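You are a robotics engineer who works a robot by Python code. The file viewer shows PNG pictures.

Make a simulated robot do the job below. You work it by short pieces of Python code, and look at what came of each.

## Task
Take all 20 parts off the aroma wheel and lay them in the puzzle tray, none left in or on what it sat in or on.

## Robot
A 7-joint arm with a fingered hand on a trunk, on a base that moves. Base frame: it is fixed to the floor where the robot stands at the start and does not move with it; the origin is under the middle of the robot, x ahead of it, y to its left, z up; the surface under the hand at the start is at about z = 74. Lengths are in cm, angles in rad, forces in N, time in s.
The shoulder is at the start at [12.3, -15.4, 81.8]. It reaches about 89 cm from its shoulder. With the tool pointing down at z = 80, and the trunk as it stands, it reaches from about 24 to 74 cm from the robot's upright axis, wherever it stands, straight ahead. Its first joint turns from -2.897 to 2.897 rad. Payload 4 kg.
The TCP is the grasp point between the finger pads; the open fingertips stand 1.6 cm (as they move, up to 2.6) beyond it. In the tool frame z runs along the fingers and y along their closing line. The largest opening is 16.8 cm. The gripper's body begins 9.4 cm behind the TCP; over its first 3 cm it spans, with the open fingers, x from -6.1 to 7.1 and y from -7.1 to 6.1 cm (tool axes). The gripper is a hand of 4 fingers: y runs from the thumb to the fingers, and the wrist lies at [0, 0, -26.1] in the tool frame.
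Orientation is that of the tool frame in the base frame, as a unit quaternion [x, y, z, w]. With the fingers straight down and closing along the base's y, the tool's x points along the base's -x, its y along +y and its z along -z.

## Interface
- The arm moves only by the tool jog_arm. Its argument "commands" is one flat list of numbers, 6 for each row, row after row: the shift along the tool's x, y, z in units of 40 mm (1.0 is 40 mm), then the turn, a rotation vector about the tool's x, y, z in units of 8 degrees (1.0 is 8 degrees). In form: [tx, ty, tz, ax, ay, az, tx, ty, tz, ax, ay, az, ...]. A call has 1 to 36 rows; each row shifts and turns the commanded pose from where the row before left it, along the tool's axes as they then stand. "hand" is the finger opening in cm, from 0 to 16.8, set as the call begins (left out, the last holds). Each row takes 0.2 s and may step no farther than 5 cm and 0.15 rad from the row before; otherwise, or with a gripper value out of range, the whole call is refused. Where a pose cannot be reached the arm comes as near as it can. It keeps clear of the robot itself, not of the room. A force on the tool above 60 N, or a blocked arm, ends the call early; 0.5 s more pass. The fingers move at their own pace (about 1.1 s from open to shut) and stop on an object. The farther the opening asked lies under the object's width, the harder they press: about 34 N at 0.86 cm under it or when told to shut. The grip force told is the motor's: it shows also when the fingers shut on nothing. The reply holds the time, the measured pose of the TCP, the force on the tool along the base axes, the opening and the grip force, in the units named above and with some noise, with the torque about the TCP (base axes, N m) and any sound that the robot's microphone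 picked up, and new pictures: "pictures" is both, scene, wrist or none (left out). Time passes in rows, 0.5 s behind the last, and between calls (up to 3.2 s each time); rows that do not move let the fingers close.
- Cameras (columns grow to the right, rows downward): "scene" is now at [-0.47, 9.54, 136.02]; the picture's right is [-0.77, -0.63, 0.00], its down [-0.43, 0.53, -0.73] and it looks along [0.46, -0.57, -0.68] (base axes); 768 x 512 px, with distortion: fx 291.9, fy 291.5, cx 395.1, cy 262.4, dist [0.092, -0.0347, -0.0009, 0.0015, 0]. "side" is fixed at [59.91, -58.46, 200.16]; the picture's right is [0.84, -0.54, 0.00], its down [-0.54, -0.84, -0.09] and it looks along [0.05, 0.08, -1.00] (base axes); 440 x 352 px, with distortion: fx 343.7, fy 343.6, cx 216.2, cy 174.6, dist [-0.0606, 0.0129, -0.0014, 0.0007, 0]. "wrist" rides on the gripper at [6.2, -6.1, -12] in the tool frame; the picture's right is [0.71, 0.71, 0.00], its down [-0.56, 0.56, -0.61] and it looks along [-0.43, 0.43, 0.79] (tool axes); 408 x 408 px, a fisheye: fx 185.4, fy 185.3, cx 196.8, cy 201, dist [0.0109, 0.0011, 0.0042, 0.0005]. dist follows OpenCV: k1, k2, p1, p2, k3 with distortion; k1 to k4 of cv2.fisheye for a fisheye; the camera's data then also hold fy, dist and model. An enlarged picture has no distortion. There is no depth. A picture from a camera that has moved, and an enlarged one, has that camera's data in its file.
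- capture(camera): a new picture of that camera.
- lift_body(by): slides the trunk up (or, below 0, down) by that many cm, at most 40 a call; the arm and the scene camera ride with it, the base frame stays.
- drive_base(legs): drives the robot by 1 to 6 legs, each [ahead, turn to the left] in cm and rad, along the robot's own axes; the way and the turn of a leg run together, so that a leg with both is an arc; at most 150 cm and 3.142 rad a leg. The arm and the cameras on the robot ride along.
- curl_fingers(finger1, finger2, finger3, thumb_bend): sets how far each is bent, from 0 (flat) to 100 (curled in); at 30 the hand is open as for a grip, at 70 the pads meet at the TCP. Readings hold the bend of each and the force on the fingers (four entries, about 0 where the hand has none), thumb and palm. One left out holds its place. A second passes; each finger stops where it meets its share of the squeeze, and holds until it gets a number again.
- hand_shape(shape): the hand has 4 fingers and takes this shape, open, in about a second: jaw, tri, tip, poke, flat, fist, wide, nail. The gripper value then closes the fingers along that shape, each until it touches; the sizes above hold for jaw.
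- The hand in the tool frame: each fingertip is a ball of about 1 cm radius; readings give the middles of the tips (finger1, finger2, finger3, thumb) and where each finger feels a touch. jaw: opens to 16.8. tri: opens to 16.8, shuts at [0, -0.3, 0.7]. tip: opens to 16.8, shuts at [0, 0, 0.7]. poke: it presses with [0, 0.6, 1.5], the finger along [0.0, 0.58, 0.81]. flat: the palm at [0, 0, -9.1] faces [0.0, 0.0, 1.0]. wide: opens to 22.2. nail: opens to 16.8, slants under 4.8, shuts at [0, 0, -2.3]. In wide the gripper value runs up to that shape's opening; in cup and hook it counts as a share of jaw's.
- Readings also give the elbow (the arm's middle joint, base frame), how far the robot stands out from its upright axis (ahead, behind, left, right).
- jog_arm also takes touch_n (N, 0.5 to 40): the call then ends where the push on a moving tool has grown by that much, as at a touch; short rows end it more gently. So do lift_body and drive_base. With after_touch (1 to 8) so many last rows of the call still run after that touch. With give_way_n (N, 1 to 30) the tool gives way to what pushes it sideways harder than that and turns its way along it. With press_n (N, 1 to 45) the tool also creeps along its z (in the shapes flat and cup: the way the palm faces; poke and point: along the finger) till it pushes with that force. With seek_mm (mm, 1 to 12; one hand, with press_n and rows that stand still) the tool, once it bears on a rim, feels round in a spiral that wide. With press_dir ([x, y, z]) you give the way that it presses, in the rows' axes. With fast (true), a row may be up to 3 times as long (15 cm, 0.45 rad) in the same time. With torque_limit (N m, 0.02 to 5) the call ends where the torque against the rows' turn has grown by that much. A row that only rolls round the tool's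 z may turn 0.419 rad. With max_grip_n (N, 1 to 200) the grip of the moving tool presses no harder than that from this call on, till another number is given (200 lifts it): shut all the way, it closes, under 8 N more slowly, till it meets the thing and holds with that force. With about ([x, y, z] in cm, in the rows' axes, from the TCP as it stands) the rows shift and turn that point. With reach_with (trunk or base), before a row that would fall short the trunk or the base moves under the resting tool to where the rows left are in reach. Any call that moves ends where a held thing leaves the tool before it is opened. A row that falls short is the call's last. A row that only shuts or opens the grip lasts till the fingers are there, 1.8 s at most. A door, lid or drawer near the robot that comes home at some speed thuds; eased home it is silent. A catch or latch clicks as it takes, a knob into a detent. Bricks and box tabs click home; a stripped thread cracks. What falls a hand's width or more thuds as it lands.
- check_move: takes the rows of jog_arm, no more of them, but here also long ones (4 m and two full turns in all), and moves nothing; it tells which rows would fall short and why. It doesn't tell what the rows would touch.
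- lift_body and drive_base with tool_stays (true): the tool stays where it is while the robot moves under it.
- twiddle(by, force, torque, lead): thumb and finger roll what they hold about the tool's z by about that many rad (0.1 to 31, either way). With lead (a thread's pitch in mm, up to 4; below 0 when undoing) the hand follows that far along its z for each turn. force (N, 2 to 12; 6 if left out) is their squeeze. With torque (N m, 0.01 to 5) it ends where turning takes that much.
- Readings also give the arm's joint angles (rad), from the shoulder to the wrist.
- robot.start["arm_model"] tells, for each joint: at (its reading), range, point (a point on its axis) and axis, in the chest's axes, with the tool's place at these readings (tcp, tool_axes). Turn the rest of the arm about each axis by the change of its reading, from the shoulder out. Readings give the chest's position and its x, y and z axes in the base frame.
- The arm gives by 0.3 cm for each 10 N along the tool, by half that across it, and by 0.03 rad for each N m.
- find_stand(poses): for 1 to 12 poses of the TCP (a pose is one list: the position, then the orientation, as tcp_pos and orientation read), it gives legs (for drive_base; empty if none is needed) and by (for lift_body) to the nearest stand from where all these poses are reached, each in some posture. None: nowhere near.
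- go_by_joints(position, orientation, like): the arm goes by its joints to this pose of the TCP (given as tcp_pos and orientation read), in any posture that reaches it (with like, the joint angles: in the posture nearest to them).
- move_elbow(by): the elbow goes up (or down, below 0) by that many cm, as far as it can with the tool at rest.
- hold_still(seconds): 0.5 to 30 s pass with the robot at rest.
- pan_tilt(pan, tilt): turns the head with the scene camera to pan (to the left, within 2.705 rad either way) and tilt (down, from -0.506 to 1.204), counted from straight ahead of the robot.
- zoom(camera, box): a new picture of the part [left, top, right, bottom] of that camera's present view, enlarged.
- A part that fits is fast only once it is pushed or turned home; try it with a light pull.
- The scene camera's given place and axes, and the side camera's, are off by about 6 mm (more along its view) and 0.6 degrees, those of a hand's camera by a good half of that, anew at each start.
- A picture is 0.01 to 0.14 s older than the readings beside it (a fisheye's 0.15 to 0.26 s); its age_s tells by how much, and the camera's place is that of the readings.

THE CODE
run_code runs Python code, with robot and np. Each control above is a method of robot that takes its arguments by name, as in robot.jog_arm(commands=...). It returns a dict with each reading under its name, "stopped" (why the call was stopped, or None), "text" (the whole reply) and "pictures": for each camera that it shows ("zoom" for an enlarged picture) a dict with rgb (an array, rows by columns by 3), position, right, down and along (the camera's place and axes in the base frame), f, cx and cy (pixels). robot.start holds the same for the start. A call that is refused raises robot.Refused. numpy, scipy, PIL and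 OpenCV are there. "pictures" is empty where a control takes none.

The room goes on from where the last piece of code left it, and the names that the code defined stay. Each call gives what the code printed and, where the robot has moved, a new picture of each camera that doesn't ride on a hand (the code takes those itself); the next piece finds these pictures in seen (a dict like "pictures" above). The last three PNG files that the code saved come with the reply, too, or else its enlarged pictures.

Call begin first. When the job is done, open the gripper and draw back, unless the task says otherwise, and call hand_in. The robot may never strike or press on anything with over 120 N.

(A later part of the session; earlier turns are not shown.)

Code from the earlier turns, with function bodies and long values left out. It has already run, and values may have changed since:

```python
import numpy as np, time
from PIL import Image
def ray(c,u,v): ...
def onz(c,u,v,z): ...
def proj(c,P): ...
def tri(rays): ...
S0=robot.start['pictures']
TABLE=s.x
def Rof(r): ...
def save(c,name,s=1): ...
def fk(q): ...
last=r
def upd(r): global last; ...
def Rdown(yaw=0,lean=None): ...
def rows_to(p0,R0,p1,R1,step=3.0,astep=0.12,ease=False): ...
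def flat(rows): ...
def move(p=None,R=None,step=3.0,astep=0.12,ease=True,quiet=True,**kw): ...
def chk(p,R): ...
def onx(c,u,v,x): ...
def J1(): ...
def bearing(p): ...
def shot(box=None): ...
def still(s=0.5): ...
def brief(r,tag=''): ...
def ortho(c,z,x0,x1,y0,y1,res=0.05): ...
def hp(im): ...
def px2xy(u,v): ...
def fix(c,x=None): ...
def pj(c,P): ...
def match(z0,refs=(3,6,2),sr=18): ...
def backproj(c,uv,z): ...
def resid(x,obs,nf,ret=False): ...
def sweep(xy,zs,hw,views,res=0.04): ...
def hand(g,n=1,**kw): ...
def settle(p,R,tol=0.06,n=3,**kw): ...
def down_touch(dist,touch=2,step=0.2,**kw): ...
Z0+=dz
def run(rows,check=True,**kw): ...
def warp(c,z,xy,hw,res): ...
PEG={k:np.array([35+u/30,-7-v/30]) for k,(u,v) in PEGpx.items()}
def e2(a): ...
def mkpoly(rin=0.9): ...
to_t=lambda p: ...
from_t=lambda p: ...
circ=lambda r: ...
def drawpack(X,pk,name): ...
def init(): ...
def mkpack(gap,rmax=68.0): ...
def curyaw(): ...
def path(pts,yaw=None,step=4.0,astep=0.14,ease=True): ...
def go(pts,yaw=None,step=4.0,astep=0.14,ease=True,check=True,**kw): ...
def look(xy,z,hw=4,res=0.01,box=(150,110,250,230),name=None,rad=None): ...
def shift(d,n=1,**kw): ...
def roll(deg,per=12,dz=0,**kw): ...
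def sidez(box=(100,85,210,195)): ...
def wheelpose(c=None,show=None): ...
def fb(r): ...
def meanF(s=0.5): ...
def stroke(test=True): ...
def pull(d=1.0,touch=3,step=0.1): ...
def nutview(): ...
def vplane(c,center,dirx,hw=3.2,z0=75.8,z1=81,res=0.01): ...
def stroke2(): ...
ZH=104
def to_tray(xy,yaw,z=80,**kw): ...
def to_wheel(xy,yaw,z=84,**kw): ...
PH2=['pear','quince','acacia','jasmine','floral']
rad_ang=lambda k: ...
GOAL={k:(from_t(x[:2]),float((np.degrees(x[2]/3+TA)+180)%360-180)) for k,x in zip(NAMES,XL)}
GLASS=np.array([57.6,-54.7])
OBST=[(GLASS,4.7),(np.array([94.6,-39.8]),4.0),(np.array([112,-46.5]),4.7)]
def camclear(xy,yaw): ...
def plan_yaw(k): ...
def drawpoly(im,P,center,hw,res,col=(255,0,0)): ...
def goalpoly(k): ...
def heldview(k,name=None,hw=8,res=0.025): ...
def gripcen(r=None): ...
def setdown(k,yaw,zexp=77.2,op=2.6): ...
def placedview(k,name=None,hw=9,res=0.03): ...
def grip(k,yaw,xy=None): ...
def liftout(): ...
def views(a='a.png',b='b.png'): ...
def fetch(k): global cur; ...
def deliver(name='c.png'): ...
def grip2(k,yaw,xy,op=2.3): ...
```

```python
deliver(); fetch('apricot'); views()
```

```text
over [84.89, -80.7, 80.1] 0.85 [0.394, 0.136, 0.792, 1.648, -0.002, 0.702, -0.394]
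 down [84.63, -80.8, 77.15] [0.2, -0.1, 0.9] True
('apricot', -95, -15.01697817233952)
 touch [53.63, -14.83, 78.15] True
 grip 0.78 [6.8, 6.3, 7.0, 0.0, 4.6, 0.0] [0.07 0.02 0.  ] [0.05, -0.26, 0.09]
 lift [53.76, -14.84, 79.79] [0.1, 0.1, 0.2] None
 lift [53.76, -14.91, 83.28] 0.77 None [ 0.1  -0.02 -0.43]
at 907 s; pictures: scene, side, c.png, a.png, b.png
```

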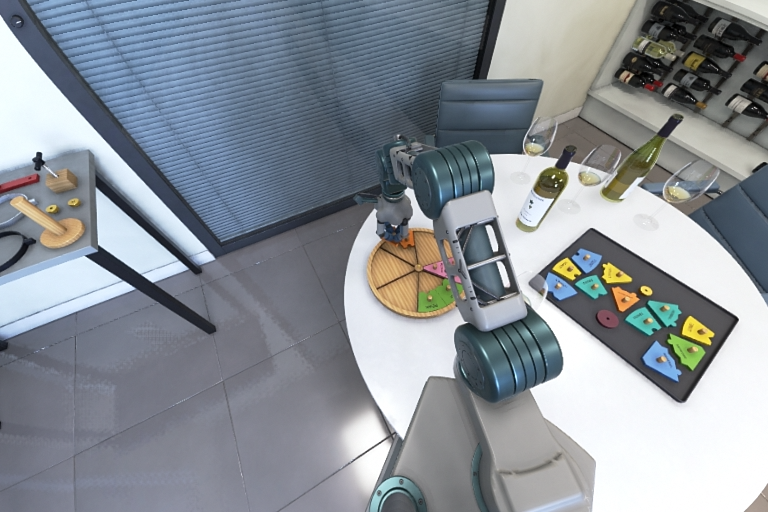

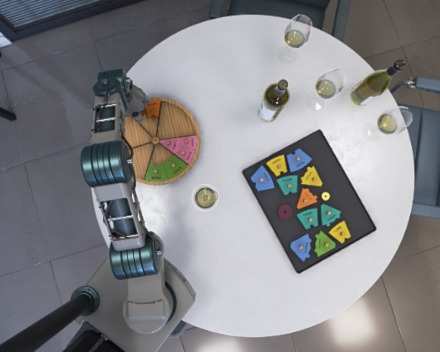

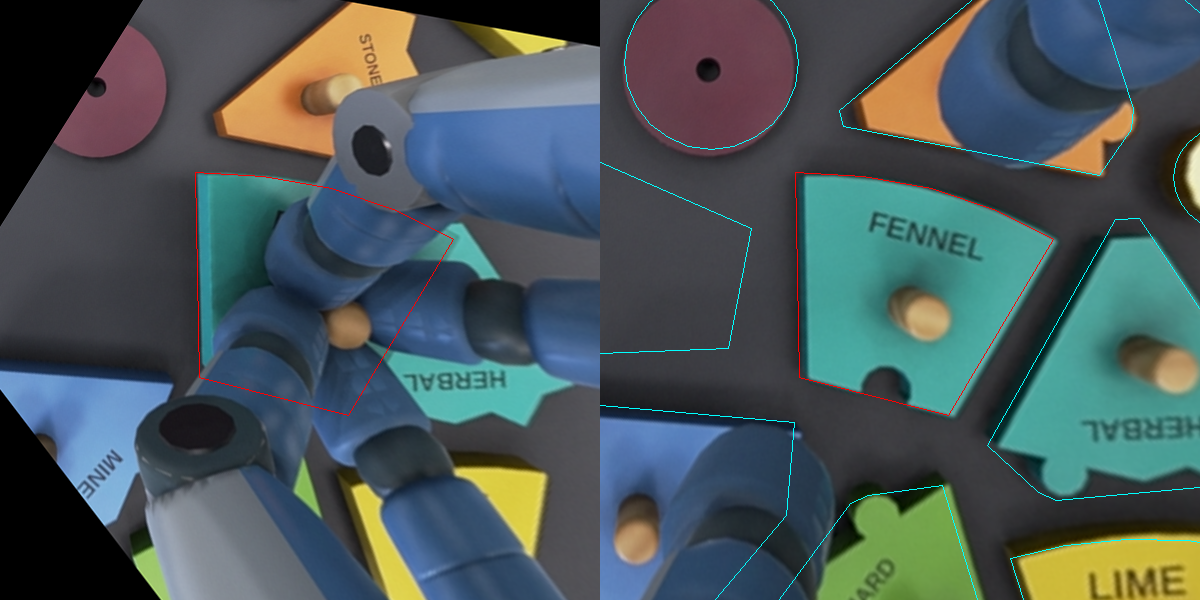

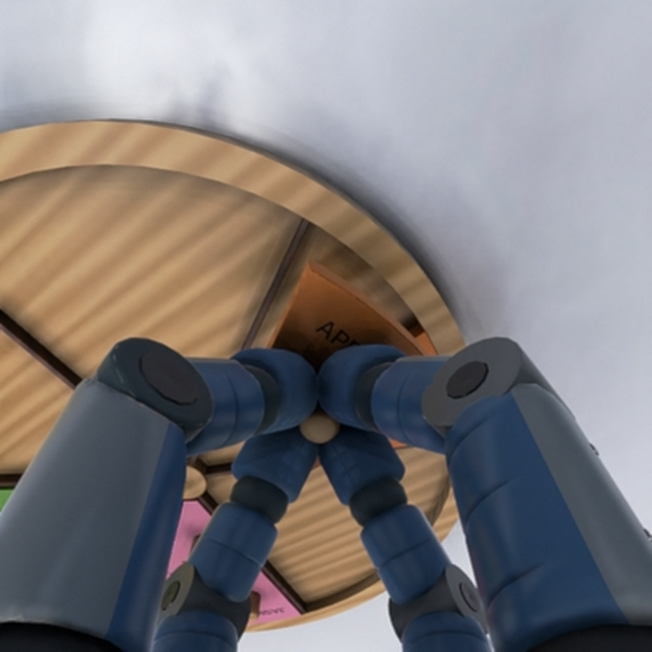

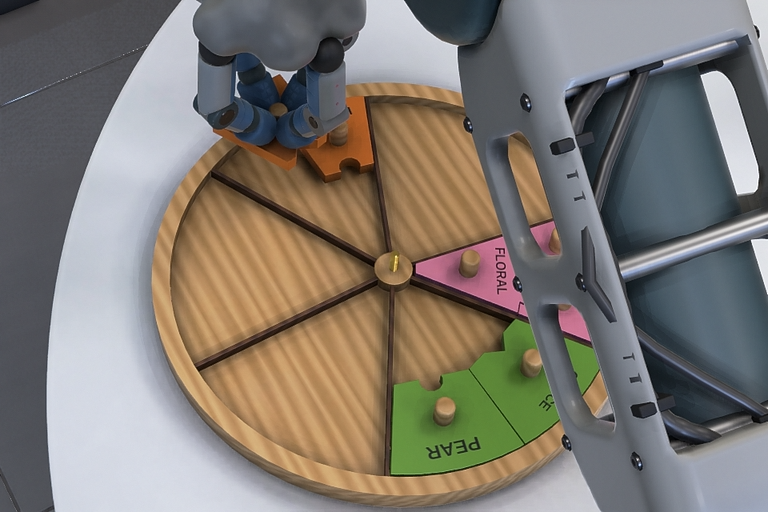

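```python
deliver(); fetch('peach'); views()
```

```text
over [77.31, -79.67, 80.01] 0.79 [0.559, -0.103, 0.602, 2.037, 0.005, 0.499, -1.422]
 down [77.26, -80.36, 77.26] [-0.9, -0.3, 0.6] True
('peach', -105, 4.658385355646772)
 touch [58.84, -16.03, 78.07] True
 grip 0.83 [5.7, 5.8, 5.4, 0.0, 6.1, 0.1] [-0.05  0.07  0.  ] [-0.33, 0.1, 0.28]
 lift [58.71, -16.14, 79.66] [-0.2, 1.2, -0.2] None
 lift [58.88, -16.0, 83.15] 0.83 None [-0.42  0.22  0.04]
at 946 s; pictures: scene, side, c.png, a.png, b.png
```

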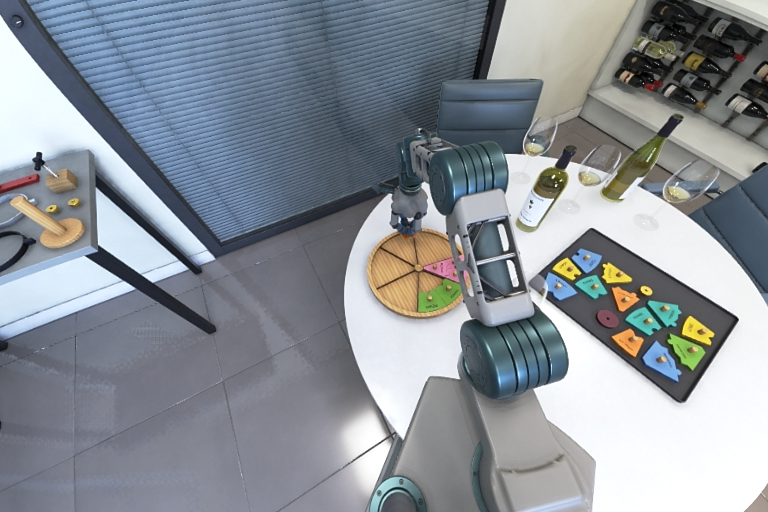

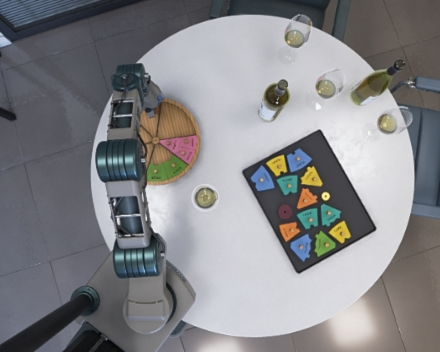

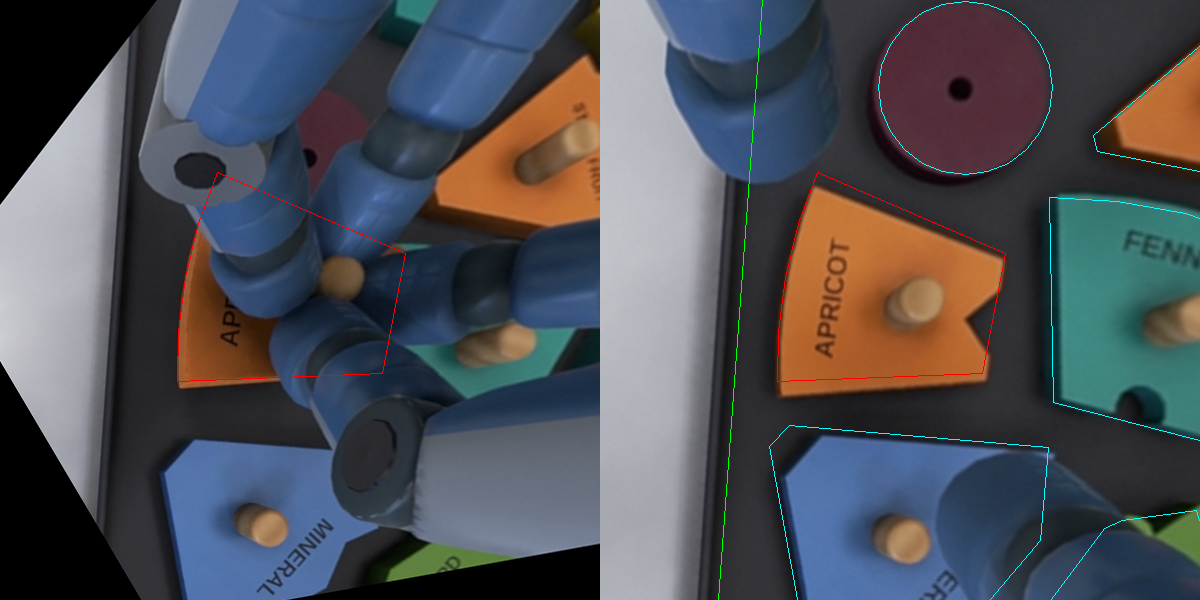

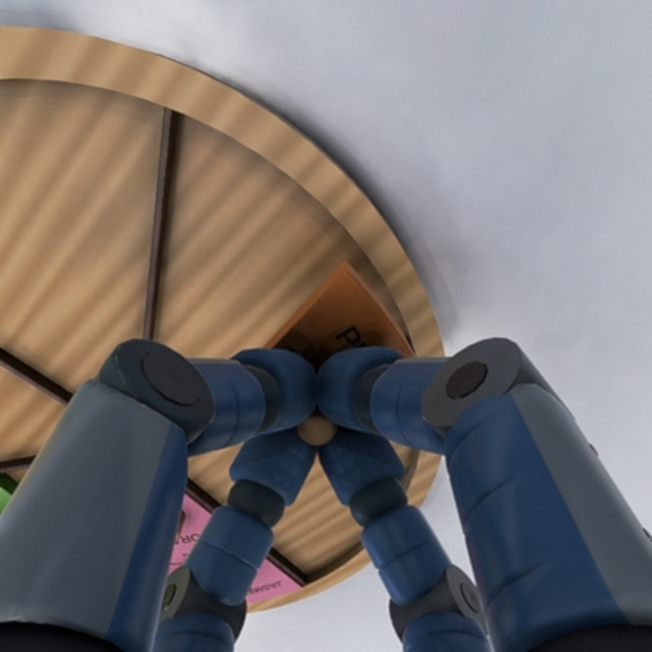

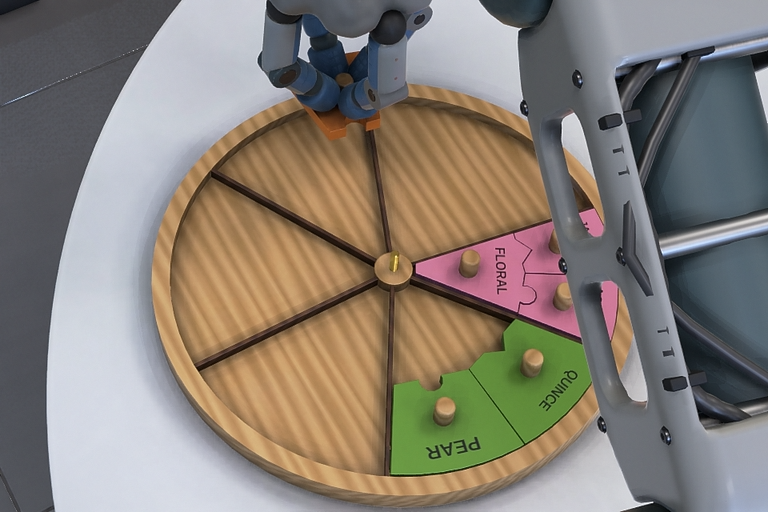

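```python
deliver()
go([[*last['tcp_pos'][:2],100],[70,-66,113]],-60,hand=4); brief(last); print(last['joint angles'],last['stands out'])
r=upd(robot.drive_base(legs=[[-25,0]])); brief(r); x,y_,h=r['robot x, y, heading']; print(x,y_,h,np.hypot(TABLE[0]-x,TABLE[1]-y_))
r=upd(robot.pan_tilt(pan=-1.2,tilt=0.95))
```

```text
over [78.19, -67.47, 79.95] 0.8 [0.412, -0.234, 0.621, 2.0, -0.002, 0.52, -1.485]
 down [78.03, -67.28, 77.21] [0.8, -0.5, 1.0] True
 t 965.9 p [69.99, -66.13, 113.17] q [0.499, 0.867, 0.001, 0.003] F [-0.2, -0.1, 0.1] gap 4.05 grip 0.1 stop None
[0.208, -0.033, -0.194, 1.791, 0.093, 1.539, -0.445] [56.8, 25.6, 26.7, 26.7]
 t 967.7 p [46.43, -74.47, 112.98] q [0.5, 0.866, -0.001, 0.001] F [-0.4, 0.5, -0.2] gap 4.05 grip 0.1 stop None
-2.59 -82.97 0.341 86.67801610715485
at 970 s; pictures: scene, side, c.png
```

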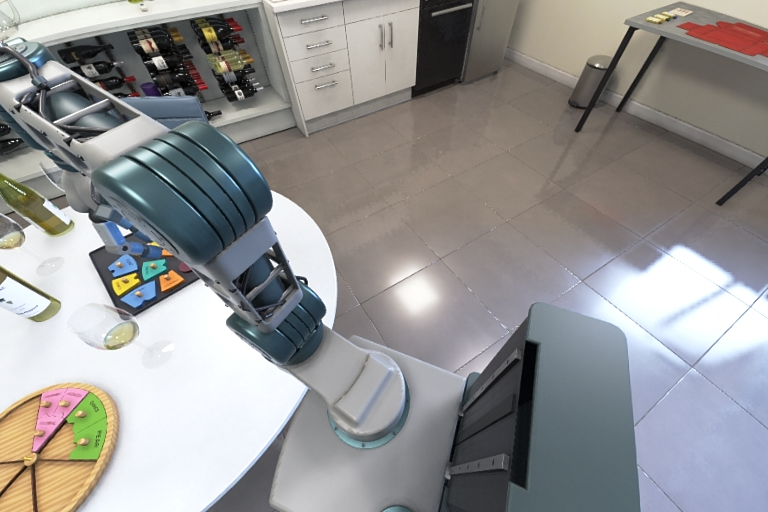

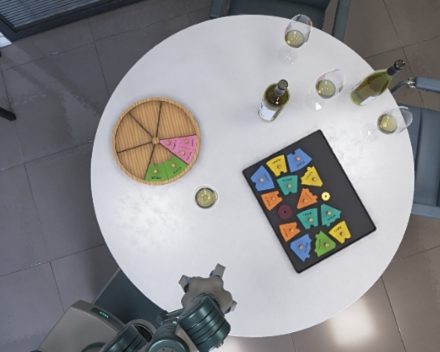

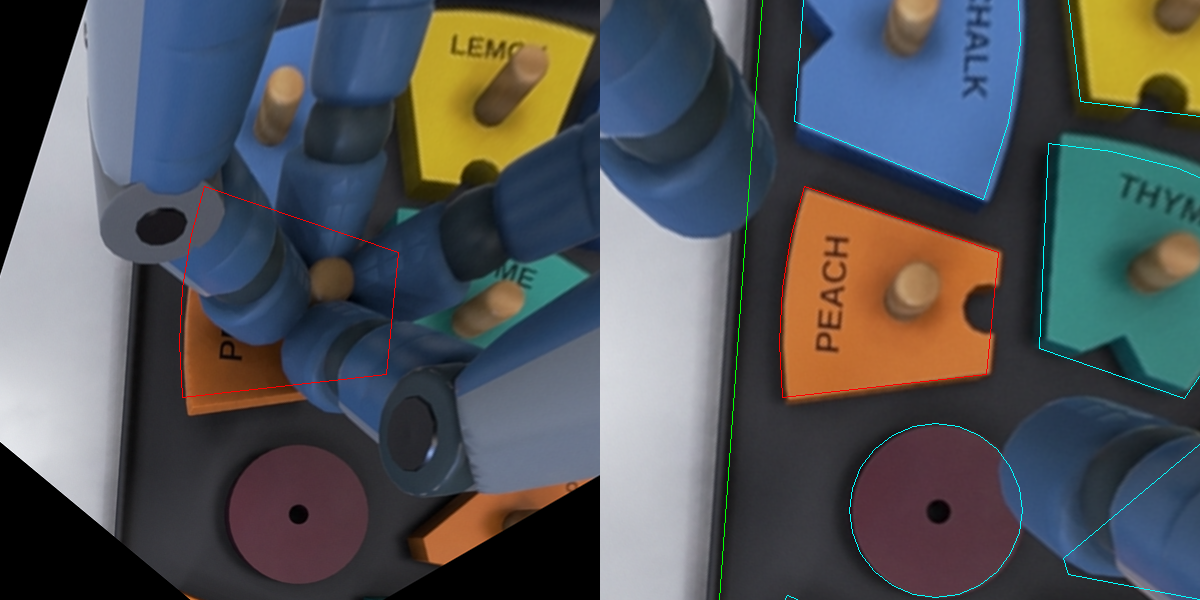

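```python
wrap=lambda a:(a+np.pi)%(2*np.pi)-np.pi
x,y_,h=last['robot x, y, heading']; P=TABLE[:2]+87*e2(230); d=P-[x,y_]; hd=np.arctan2(d[1],d[0])
r=upd(robot.drive_base(legs=[[0,wrap(hd-h)],[float(np.linalg.norm(d)),0]])); brief(r); x,y_,h=r['robot x, y, heading']; print(x,y_,h)
hd=np.arctan2(TABLE[1]-y_,TABLE[0]-x)
r=upd(robot.drive_base(legs=[[0,wrap(hd-h)]])); brief(r); x,y_,h=r['robot x, y, heading']; print(x,y_,h,hd,np.hypot(TABLE[0]-x,TABLE[1]-y_))
r=upd(robot.pan_tilt(pan=0.0,tilt=1.05))
```

```text
t 976.0 p [46.5, -164.79, 113.02] q [0.918, 0.396, -0.002, 0.0] F [0.7, -0.4, -1.3] gap 4.05 grip 0.1 stop None
24.86 -119.75 -0.935
 t 980.6 p [62.98, -88.13, 113.04] q [0.257, 0.966, 0.0, 0.002] F [-0.2, 0.1, -0.3] gap 4.05 grip 0.0 stop None
24.56 -120.25 0.872 0.8810709758273336 85.81771662660555
at 982 s; pictures: scene, side
```

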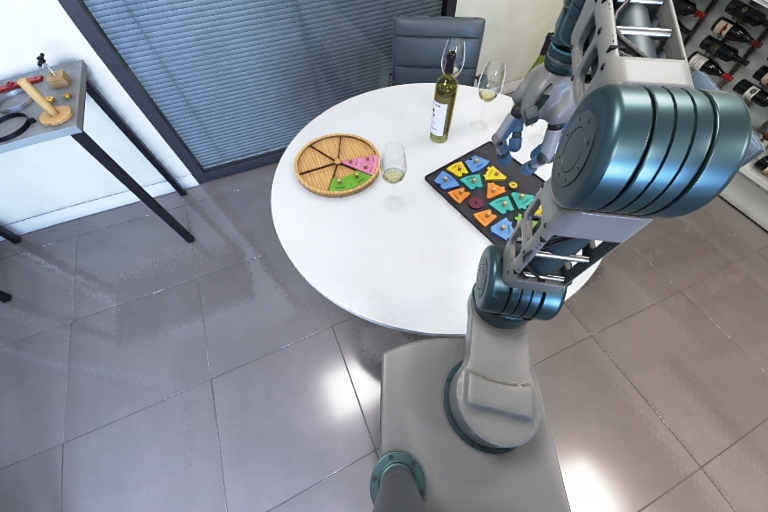

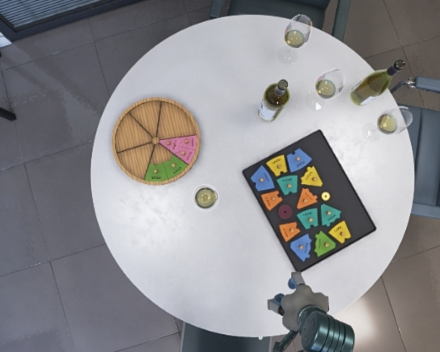

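```python
r=upd(robot.drive_base(legs=[[23.8,0]],touch_n=10)); brief(r); x,y_,h=r['robot x, y, heading']; print(x,y_,h,np.hypot(TABLE[0]-x,TABLE[1]-y_),J1())
r=upd(robot.pan_tilt(pan=0.3,tilt=0.95)); SC=r['pictures']['scene']
for k in PH2: print(k,round(np.linalg.norm(PEG[k]-J1()),1),round(np.linalg.norm(GOAL[k][0]-J1()),1),round(np.linalg.norm(PEG[k]-GLASS),1),GOAL[k],np.round(plan_yaw(k),1),round(camclear(PEG[k],plan_yaw(k)[0]),1))
print(np.linalg.norm(GLASS-J1()),last['joint angles'],last['chest position'])
```

```text
t 987.6 p [78.23, -69.79, 113.06] q [0.256, 0.967, 0.0, 0.002] F [-0.4, 0.1, -0.6] gap 4.05 grip 0.1 stop None
39.81 -101.34 0.877 61.52641310538958 [ 43.65 -96.73]
pear 60.8 58.4 21.0 (array([100.14, -81.89]), -134.8790170821154) [  30.  -104.9    8.2] 8.2
quince 60.2 56.0 17.4 (array([ 99.28, -90.51]), 77.09361754765428) [-80.   -2.9  17.7] 17.7
acacia 63.0 61.5 19.0 (array([100.97, -74.5 ]), -122.21811455579052) [   5.  -117.2    5.1] 5.1
jasmine 66.8 64.8 22.6 (array([101.62, -67.91]), -148.68787448127443) [  40.  -108.7    6.3] 6.3
floral 68.2 67.9 24.8 (array([100.41, -59.41]), -3.4809313804744306) [-25.  -28.5  16. ] 16.3
44.295440922078754 [0.206, -0.038, -0.19, 1.787, 0.112, 1.543, -0.459] [39.94, -101.79, 109.96]
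at 989 s; pictures: scene, side
```

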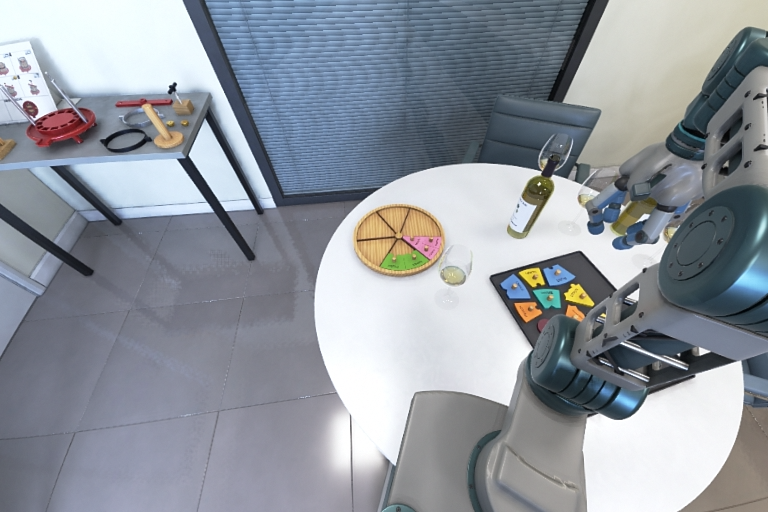

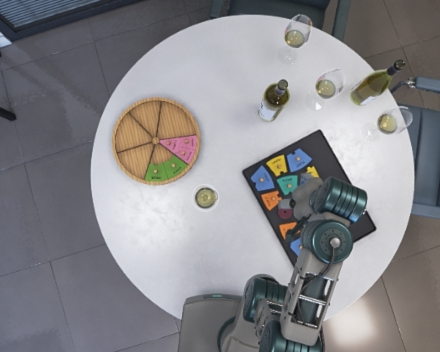

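```python
zs2=sidez([250,40,420,176]); save(zs2,'c.png',2)
sd=S0['side']
for n,uv in dict(g4foot=(371,135),bottle2=(357,98),g2foot=(316,104),bottle=(267,113)).items(): print(n,onz(sd,*uv,74.3)[:2]+[-0.8,-0.8])
OBST+= [(onz(sd,371,135,74.3)[:2]+[-0.8,-0.8],4.7),(onz(sd,357,98,74.3)[:2]+[-0.8,-0.8],4.0)]
def plan_yaw(k):
    gp,ga=GOAL[k]; best=None
    for y in range(-200,170,5):
        for da in (ga,ga-360,ga+360):
            y2=y+da; a=abs(y-(bearing(PEG[k])-85)); b=abs(y2-(bearing(gp)-85))
            cl=min(camclear(PEG[k],y),camclear(gp,y2))
            if max(a,b)>130 or cl<5: continue
            cost=max(a,b)+0.2*abs(da)-8*min(cl,12)
            if best is None or cost<best[0]: best=(cost,y,y2,cl)
    return best[1:]
for k in PH2: print(k,np.round(plan_yaw(k),1))
k='floral'; y,y2,_=plan_yaw(k); cur=(k,y,y2)
go([[79,-59,108],[70,-41,ZH],[*(0.7*PEG[k]+0.3*np.array([70,-41])),ZH-2]],y,step=3.5,hand=2.7)
r=go([[*PEG[k],90],[*PEG[k],82]],y,step=2.5); brief(r); print(r['joint angles'],r['elbow']); still()
im,c=look(PEG[k],Z0+1.6,name='a.png',rad=0.6,box=(150,110,250,230))
```

```text
g4foot [122.57 -68.29]
bottle2 [126.34 -53.72]
g2foot [111.69 -47.21]
bottle [ 94.12 -40.11]
pear [  10.  -124.9   11.4]
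quince [-80.   -2.9  17.7]
acacia [ -30.  -152.2   10.6]
jasmine [  40.  -108.7    6.3]
floral [-25.  -28.5  16. ]
 t 995.3 p [57.14, -30.1, 81.89] q [0.216, 0.976, -0.002, -0.001] F [0.1, 0.5, -0.6] gap 2.56 grip 0.2 stop None
[-0.393, -0.14, 1.105, 0.963, -0.005, 1.079, 0.278] [52.84, -56.32, 118.2]
at 996 s; pictures: scene, side, c.png, a.png
```

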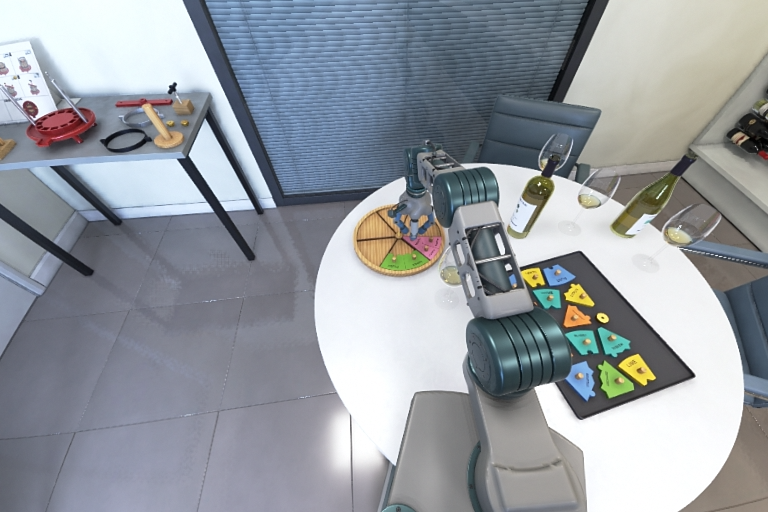

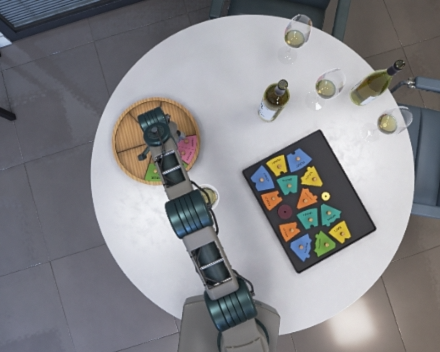

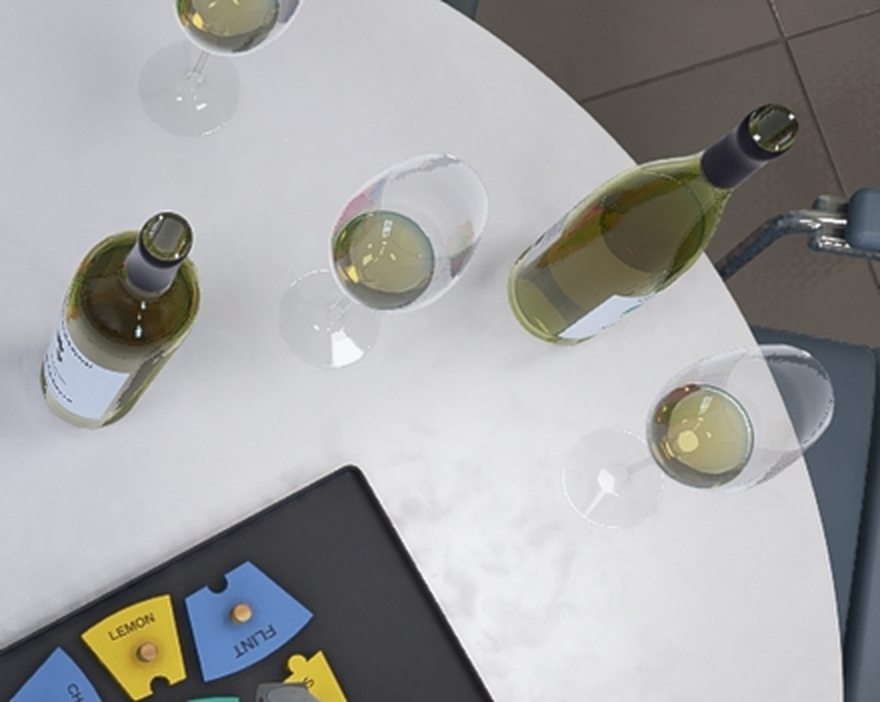

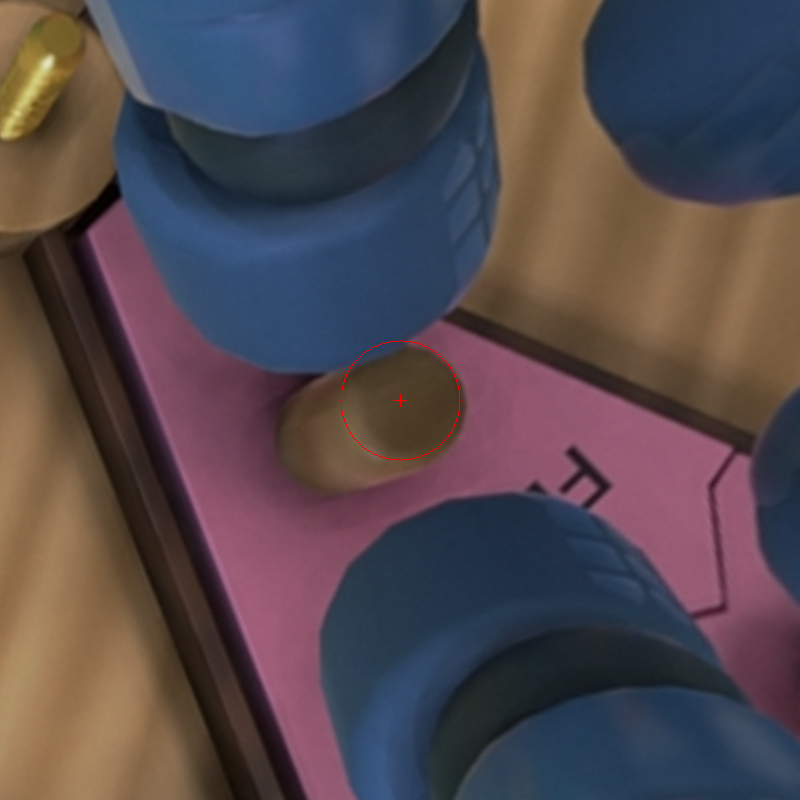

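```python
grip(k,y); liftout(); views()
```

```text
touch [57.13, -29.93, 78.14] True
 grip 0.89 [6.0, 6.5, 5.7, 0.0, 6.6, 0.1] [-0.06 -0.05  0.  ] [-0.06, 0.04, 0.36]
 lift [57.02, -29.92, 79.67] [0.0, -0.6, -0.1] None
 lift [57.24, -29.85, 83.29] 0.89 None [ 0.06 -0.14 -0.31]
at 1009 s; pictures: scene, side, a.png, b.png
```

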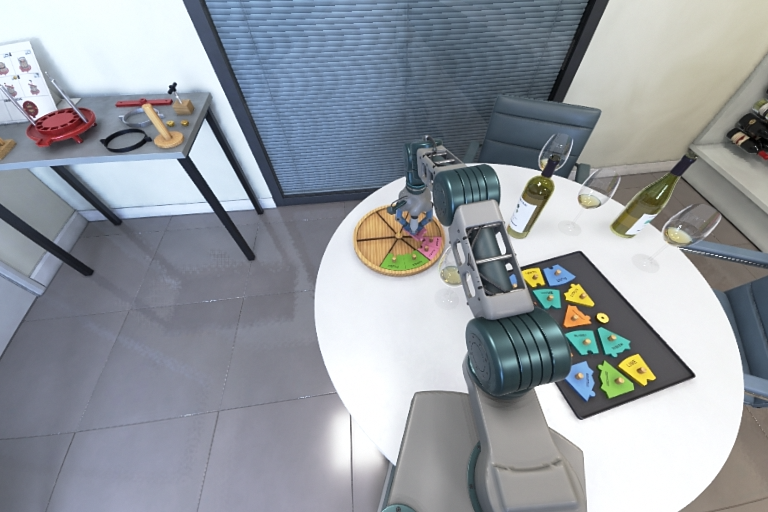

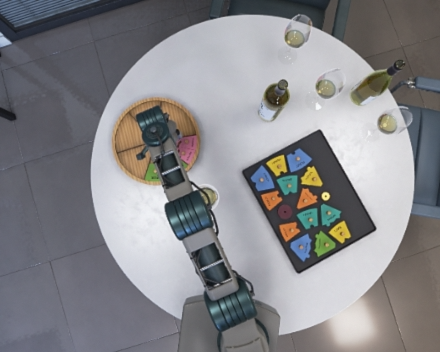

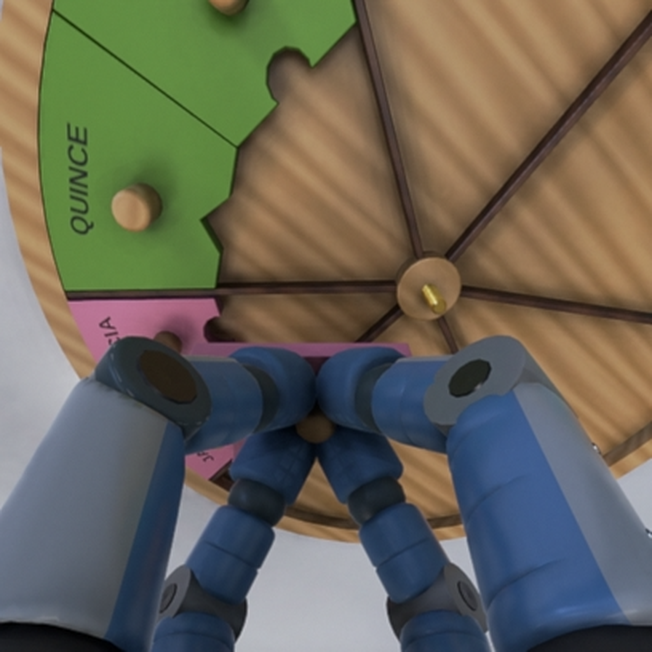

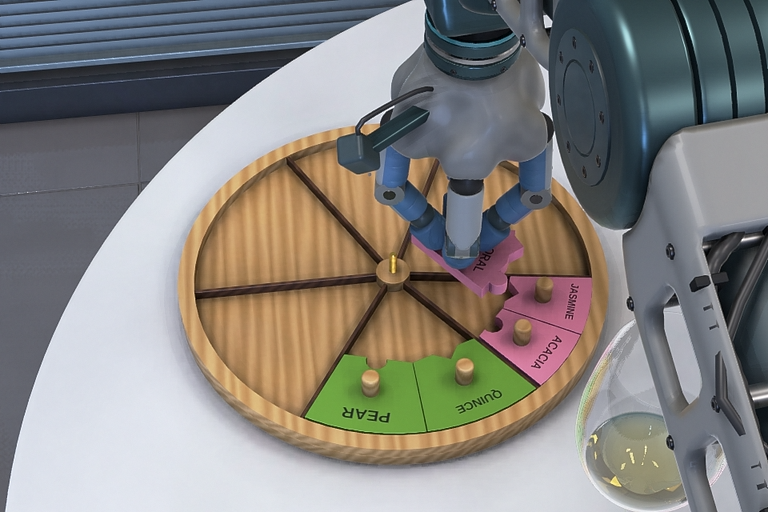

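```python
deliver(); fetch('jasmine'); views()
```

```text
over [100.46, -59.32, 80.18] 0.91 [0.209, 0.101, 1.112, 1.014, -0.002, 1.007, -0.506]
 down [100.43, -59.33, 77.22] [0.5, -0.3, 1.2] True
('jasmine', 40, -108.68787448127443)
 touch [63.01, -32.79, 78.07] True
 grip 1.3 [3.5, 4.6, 0.5, 0.1, 5.0, 0.1] [ 0.13 -0.05  0.  ] [0.1, -0.06, 0.55]
 lift [63.13, -32.82, 79.7] [0.0, -0.7, -0.3] None
 lift [63.1, -32.88, 83.23] 1.19 None [-0.47 -0.34 -0.17]
at 1046 s; pictures: scene, side, c.png, a.png, b.png
```

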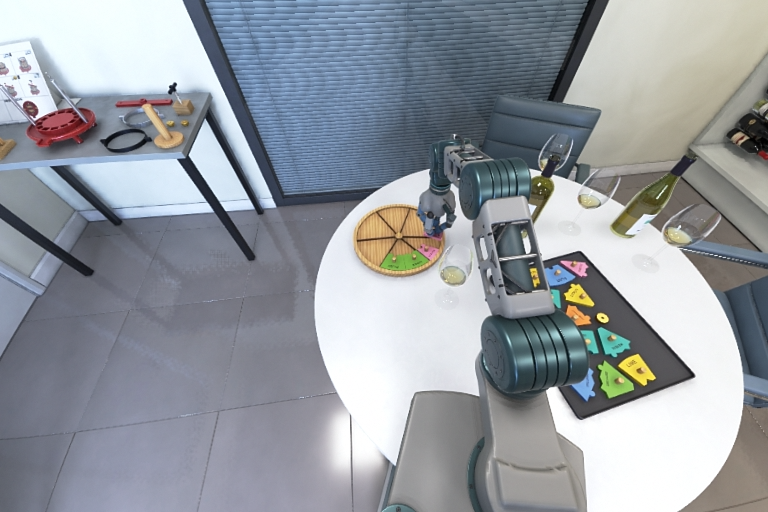

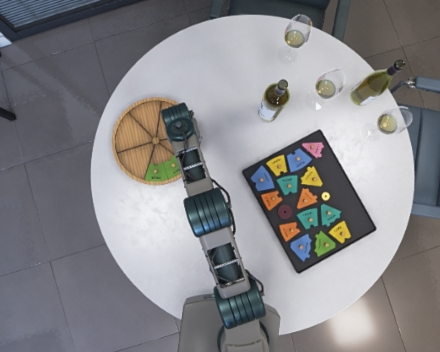

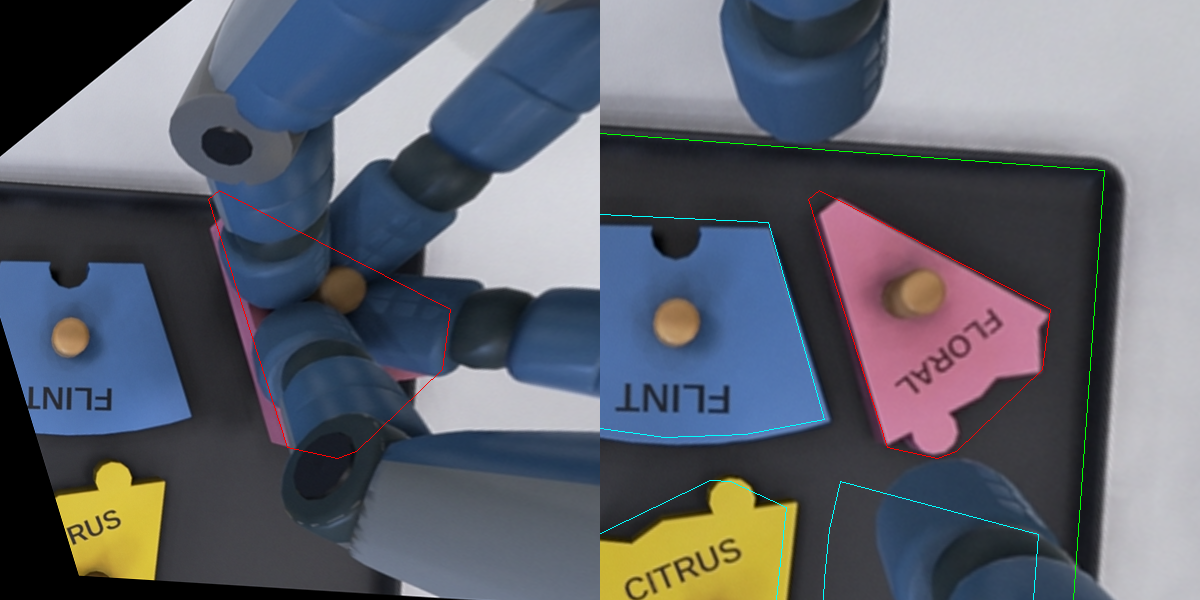

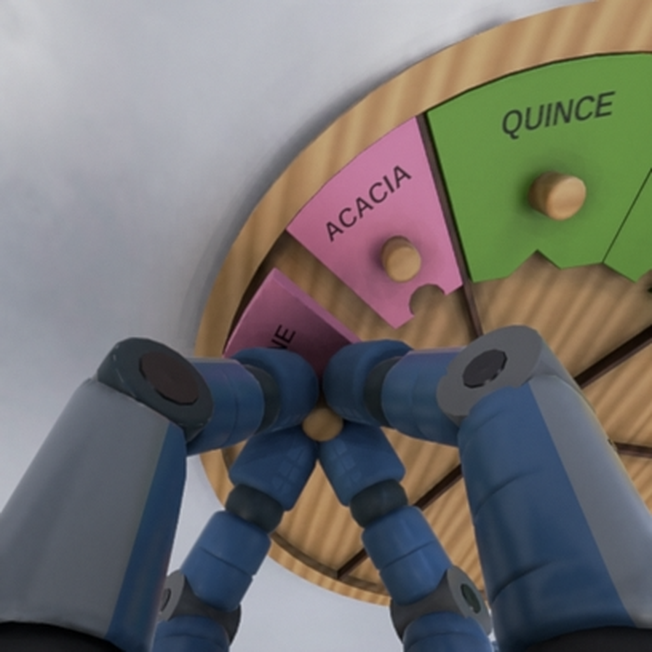

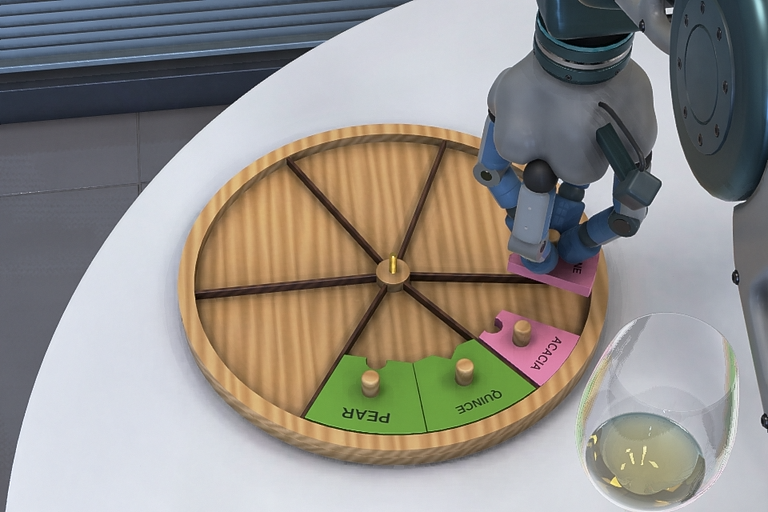

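```python
c1=shot([140,130,260,250]); r=still(3); brief(r); print(r['fingertips'],r['finger forces']); c2=shot([140,130,260,250])
Image.fromarray(np.hstack([c1['rgb'],c2['rgb']])).resize((1400,700)).save('a.png')
```

```text
t 1048.6 p [63.1, -32.88, 83.22] q [-0.338, 0.941, 0.001, -0.001] F [-0.2, -0.1, -0.5] gap 1.21 grip 4.2 stop None
   !! mean force: [-0.13, 0.09, -0.43]
   !! touch: [[0.93, 0.04, 0.63], [0.09, 0.66, 0.66], -, [0.1, -0.63, 0.58]]
[[1.71, -0.03, 0.66], [0.04, 1.36, 0.62], [-1.33, 0.03, 0.39], [-0.05, -1.34, 0.56]] [2.5, 4.5, 0.2, 0.1, 4.6, 0.0]
at 1049 s; pictures: scene, side, a.png
```

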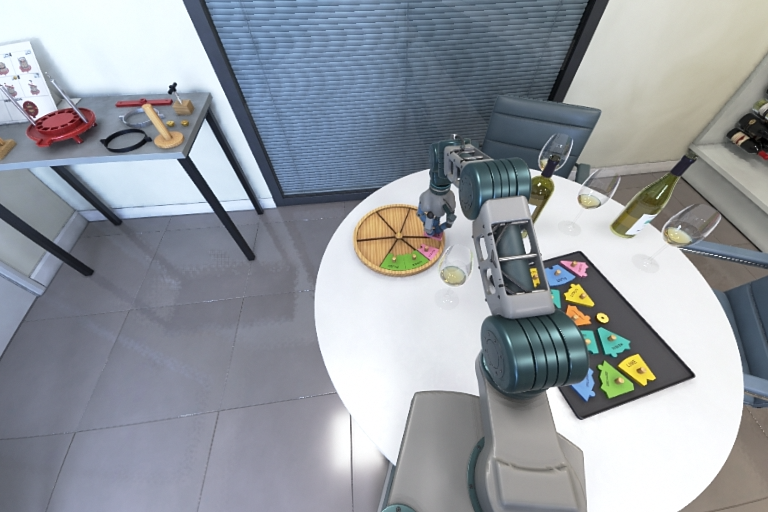

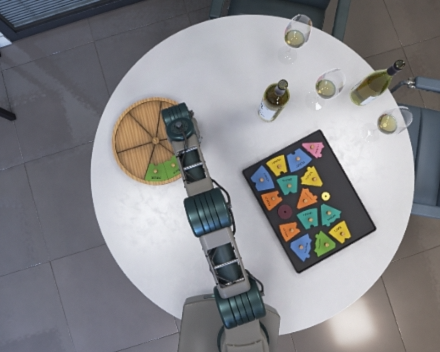

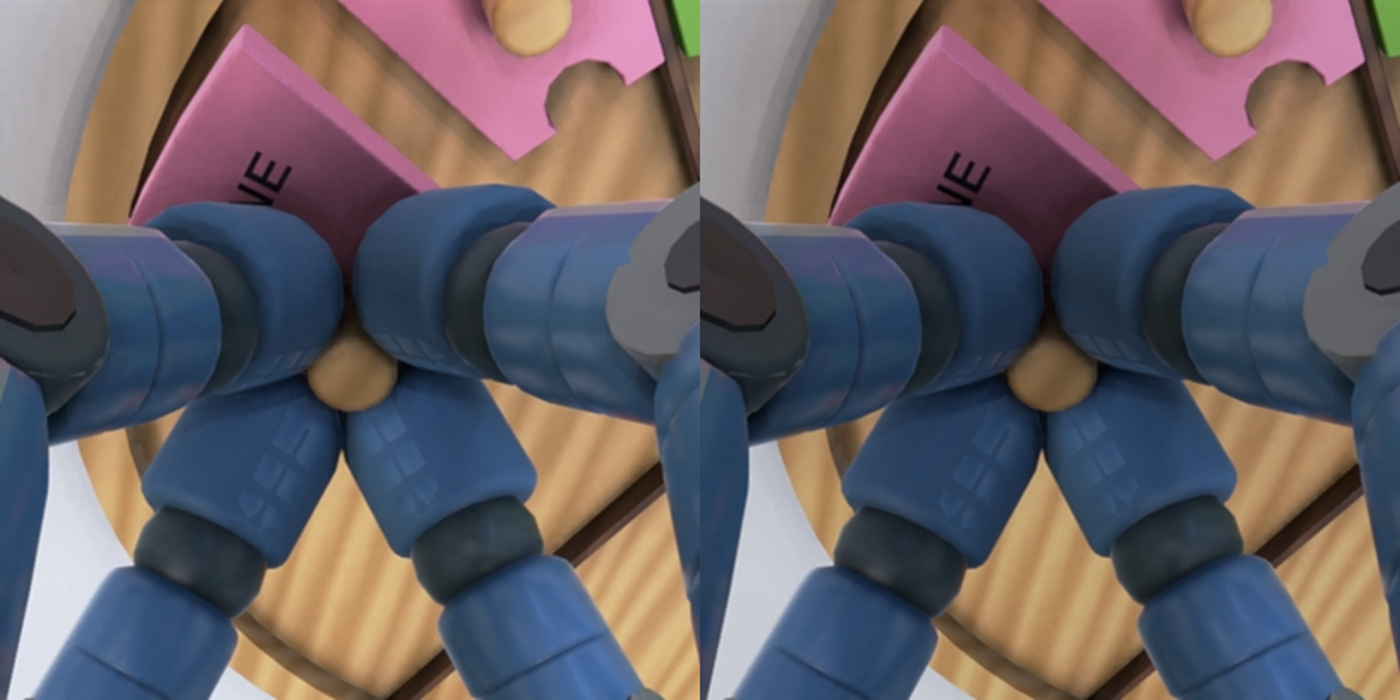

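```python
r=hand(0,5,max_grip_n=8); print(r['finger_gap'],r['finger forces'],gripcen())
assert 0.4<r['finger_gap']<1.35
deliver(); fetch('acacia'); views()
```

```text
1.07 [5.1, 7.6, 2.8, 0.1, 7.9, 0.0] [0.21 0.01 0.  ]
 over [101.61, -68.25, 80.08] 1.05 [0.168, 0.321, 0.993, 1.25, 0.007, 0.895, 0.71]
 down [101.6, -68.0, 77.13] [-0.4, 0.0, 0.9] True
('acacia', -30, -152.21811455579052)
 touch [59.9, -35.83, 78.04] True
 grip 0.68 [5.7, 6.4, 3.3, 0.0, 6.6, 0.1] [ 0.19 -0.04  0.  ] [-0.05, 0.03, 0.56]
 lift [59.98, -35.72, 79.68] [-0.4, -0.5, -0.3] None
 lift [59.82, -35.87, 83.11] 0.72 None [ 0.26 -0.15 -0.3 ]
at 1090 s; pictures: scene, side, c.png, a.png, b.png
```

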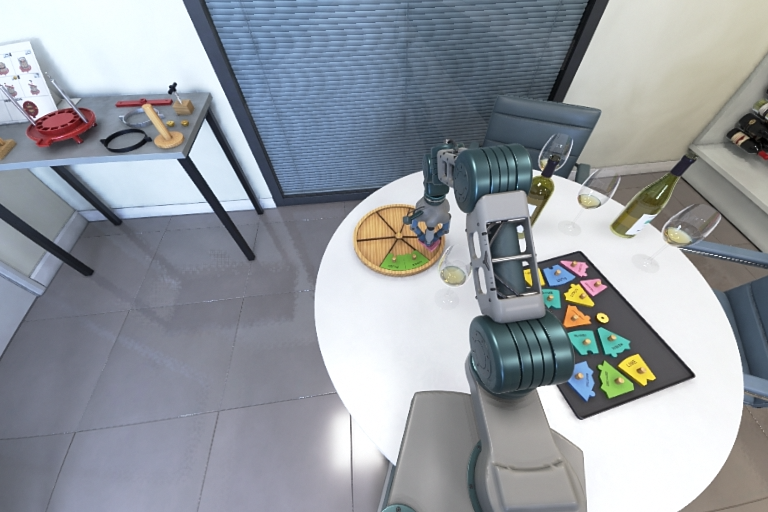

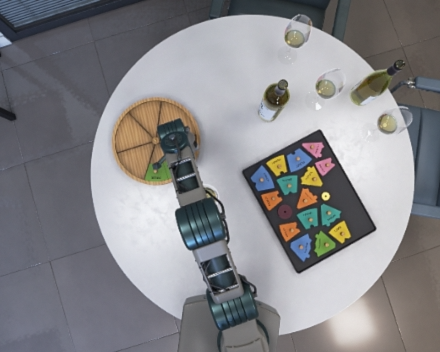

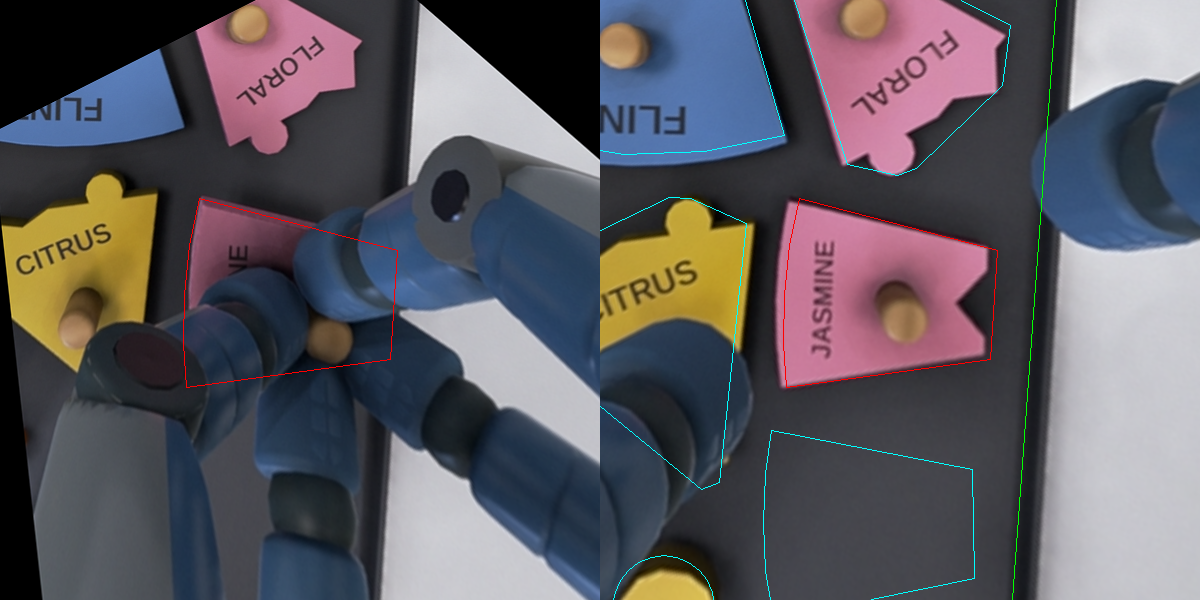

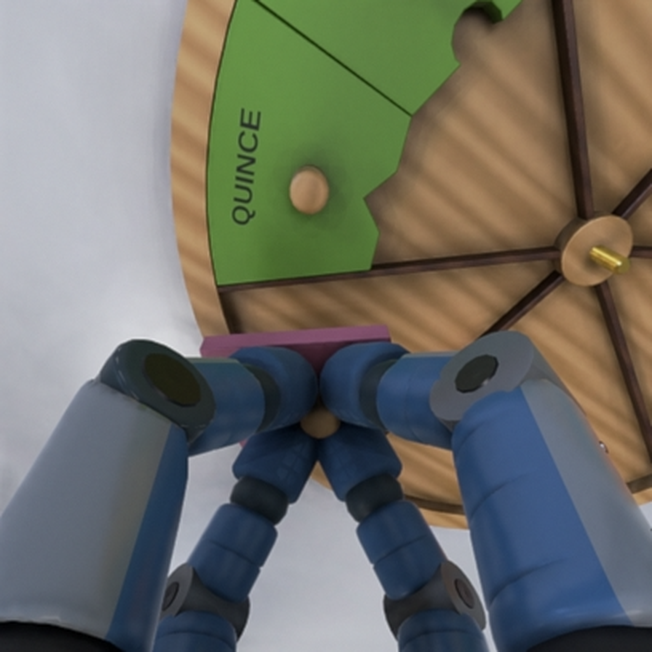

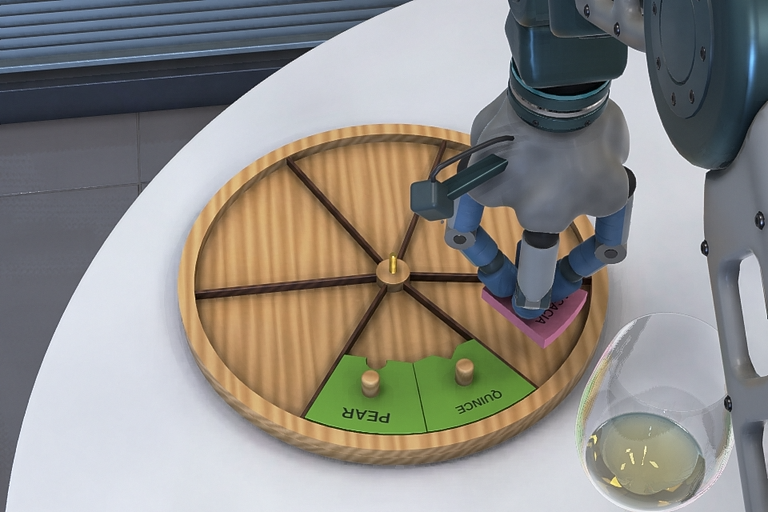

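```python
deliver(); fetch('pear'); views()
```

```text
over [100.95, -74.6, 79.92] 0.63 [0.152, 0.473, 0.911, 1.421, -0.002, 0.812, 1.339]
 down [100.7, -74.69, 77.36] [-0.2, 0.1, 1.8] True
('pear', 10, -124.87901708211541)
 touch [48.01, -35.94, 78.04] True
 grip 0.74 [6.5, 5.2, 3.9, 0.0, 5.8, 0.0] [0.11 0.03 0.  ] [-0.66, -0.4, 0.37]
 lift [48.08, -35.89, 79.55] [-0.5, -1.0, -0.2] None
 lift [48.1, -35.8, 83.15] 0.65 None [-0.24 -0.2  -0.49]
at 1129 s; pictures: scene, side, c.png, a.png, b.png
```

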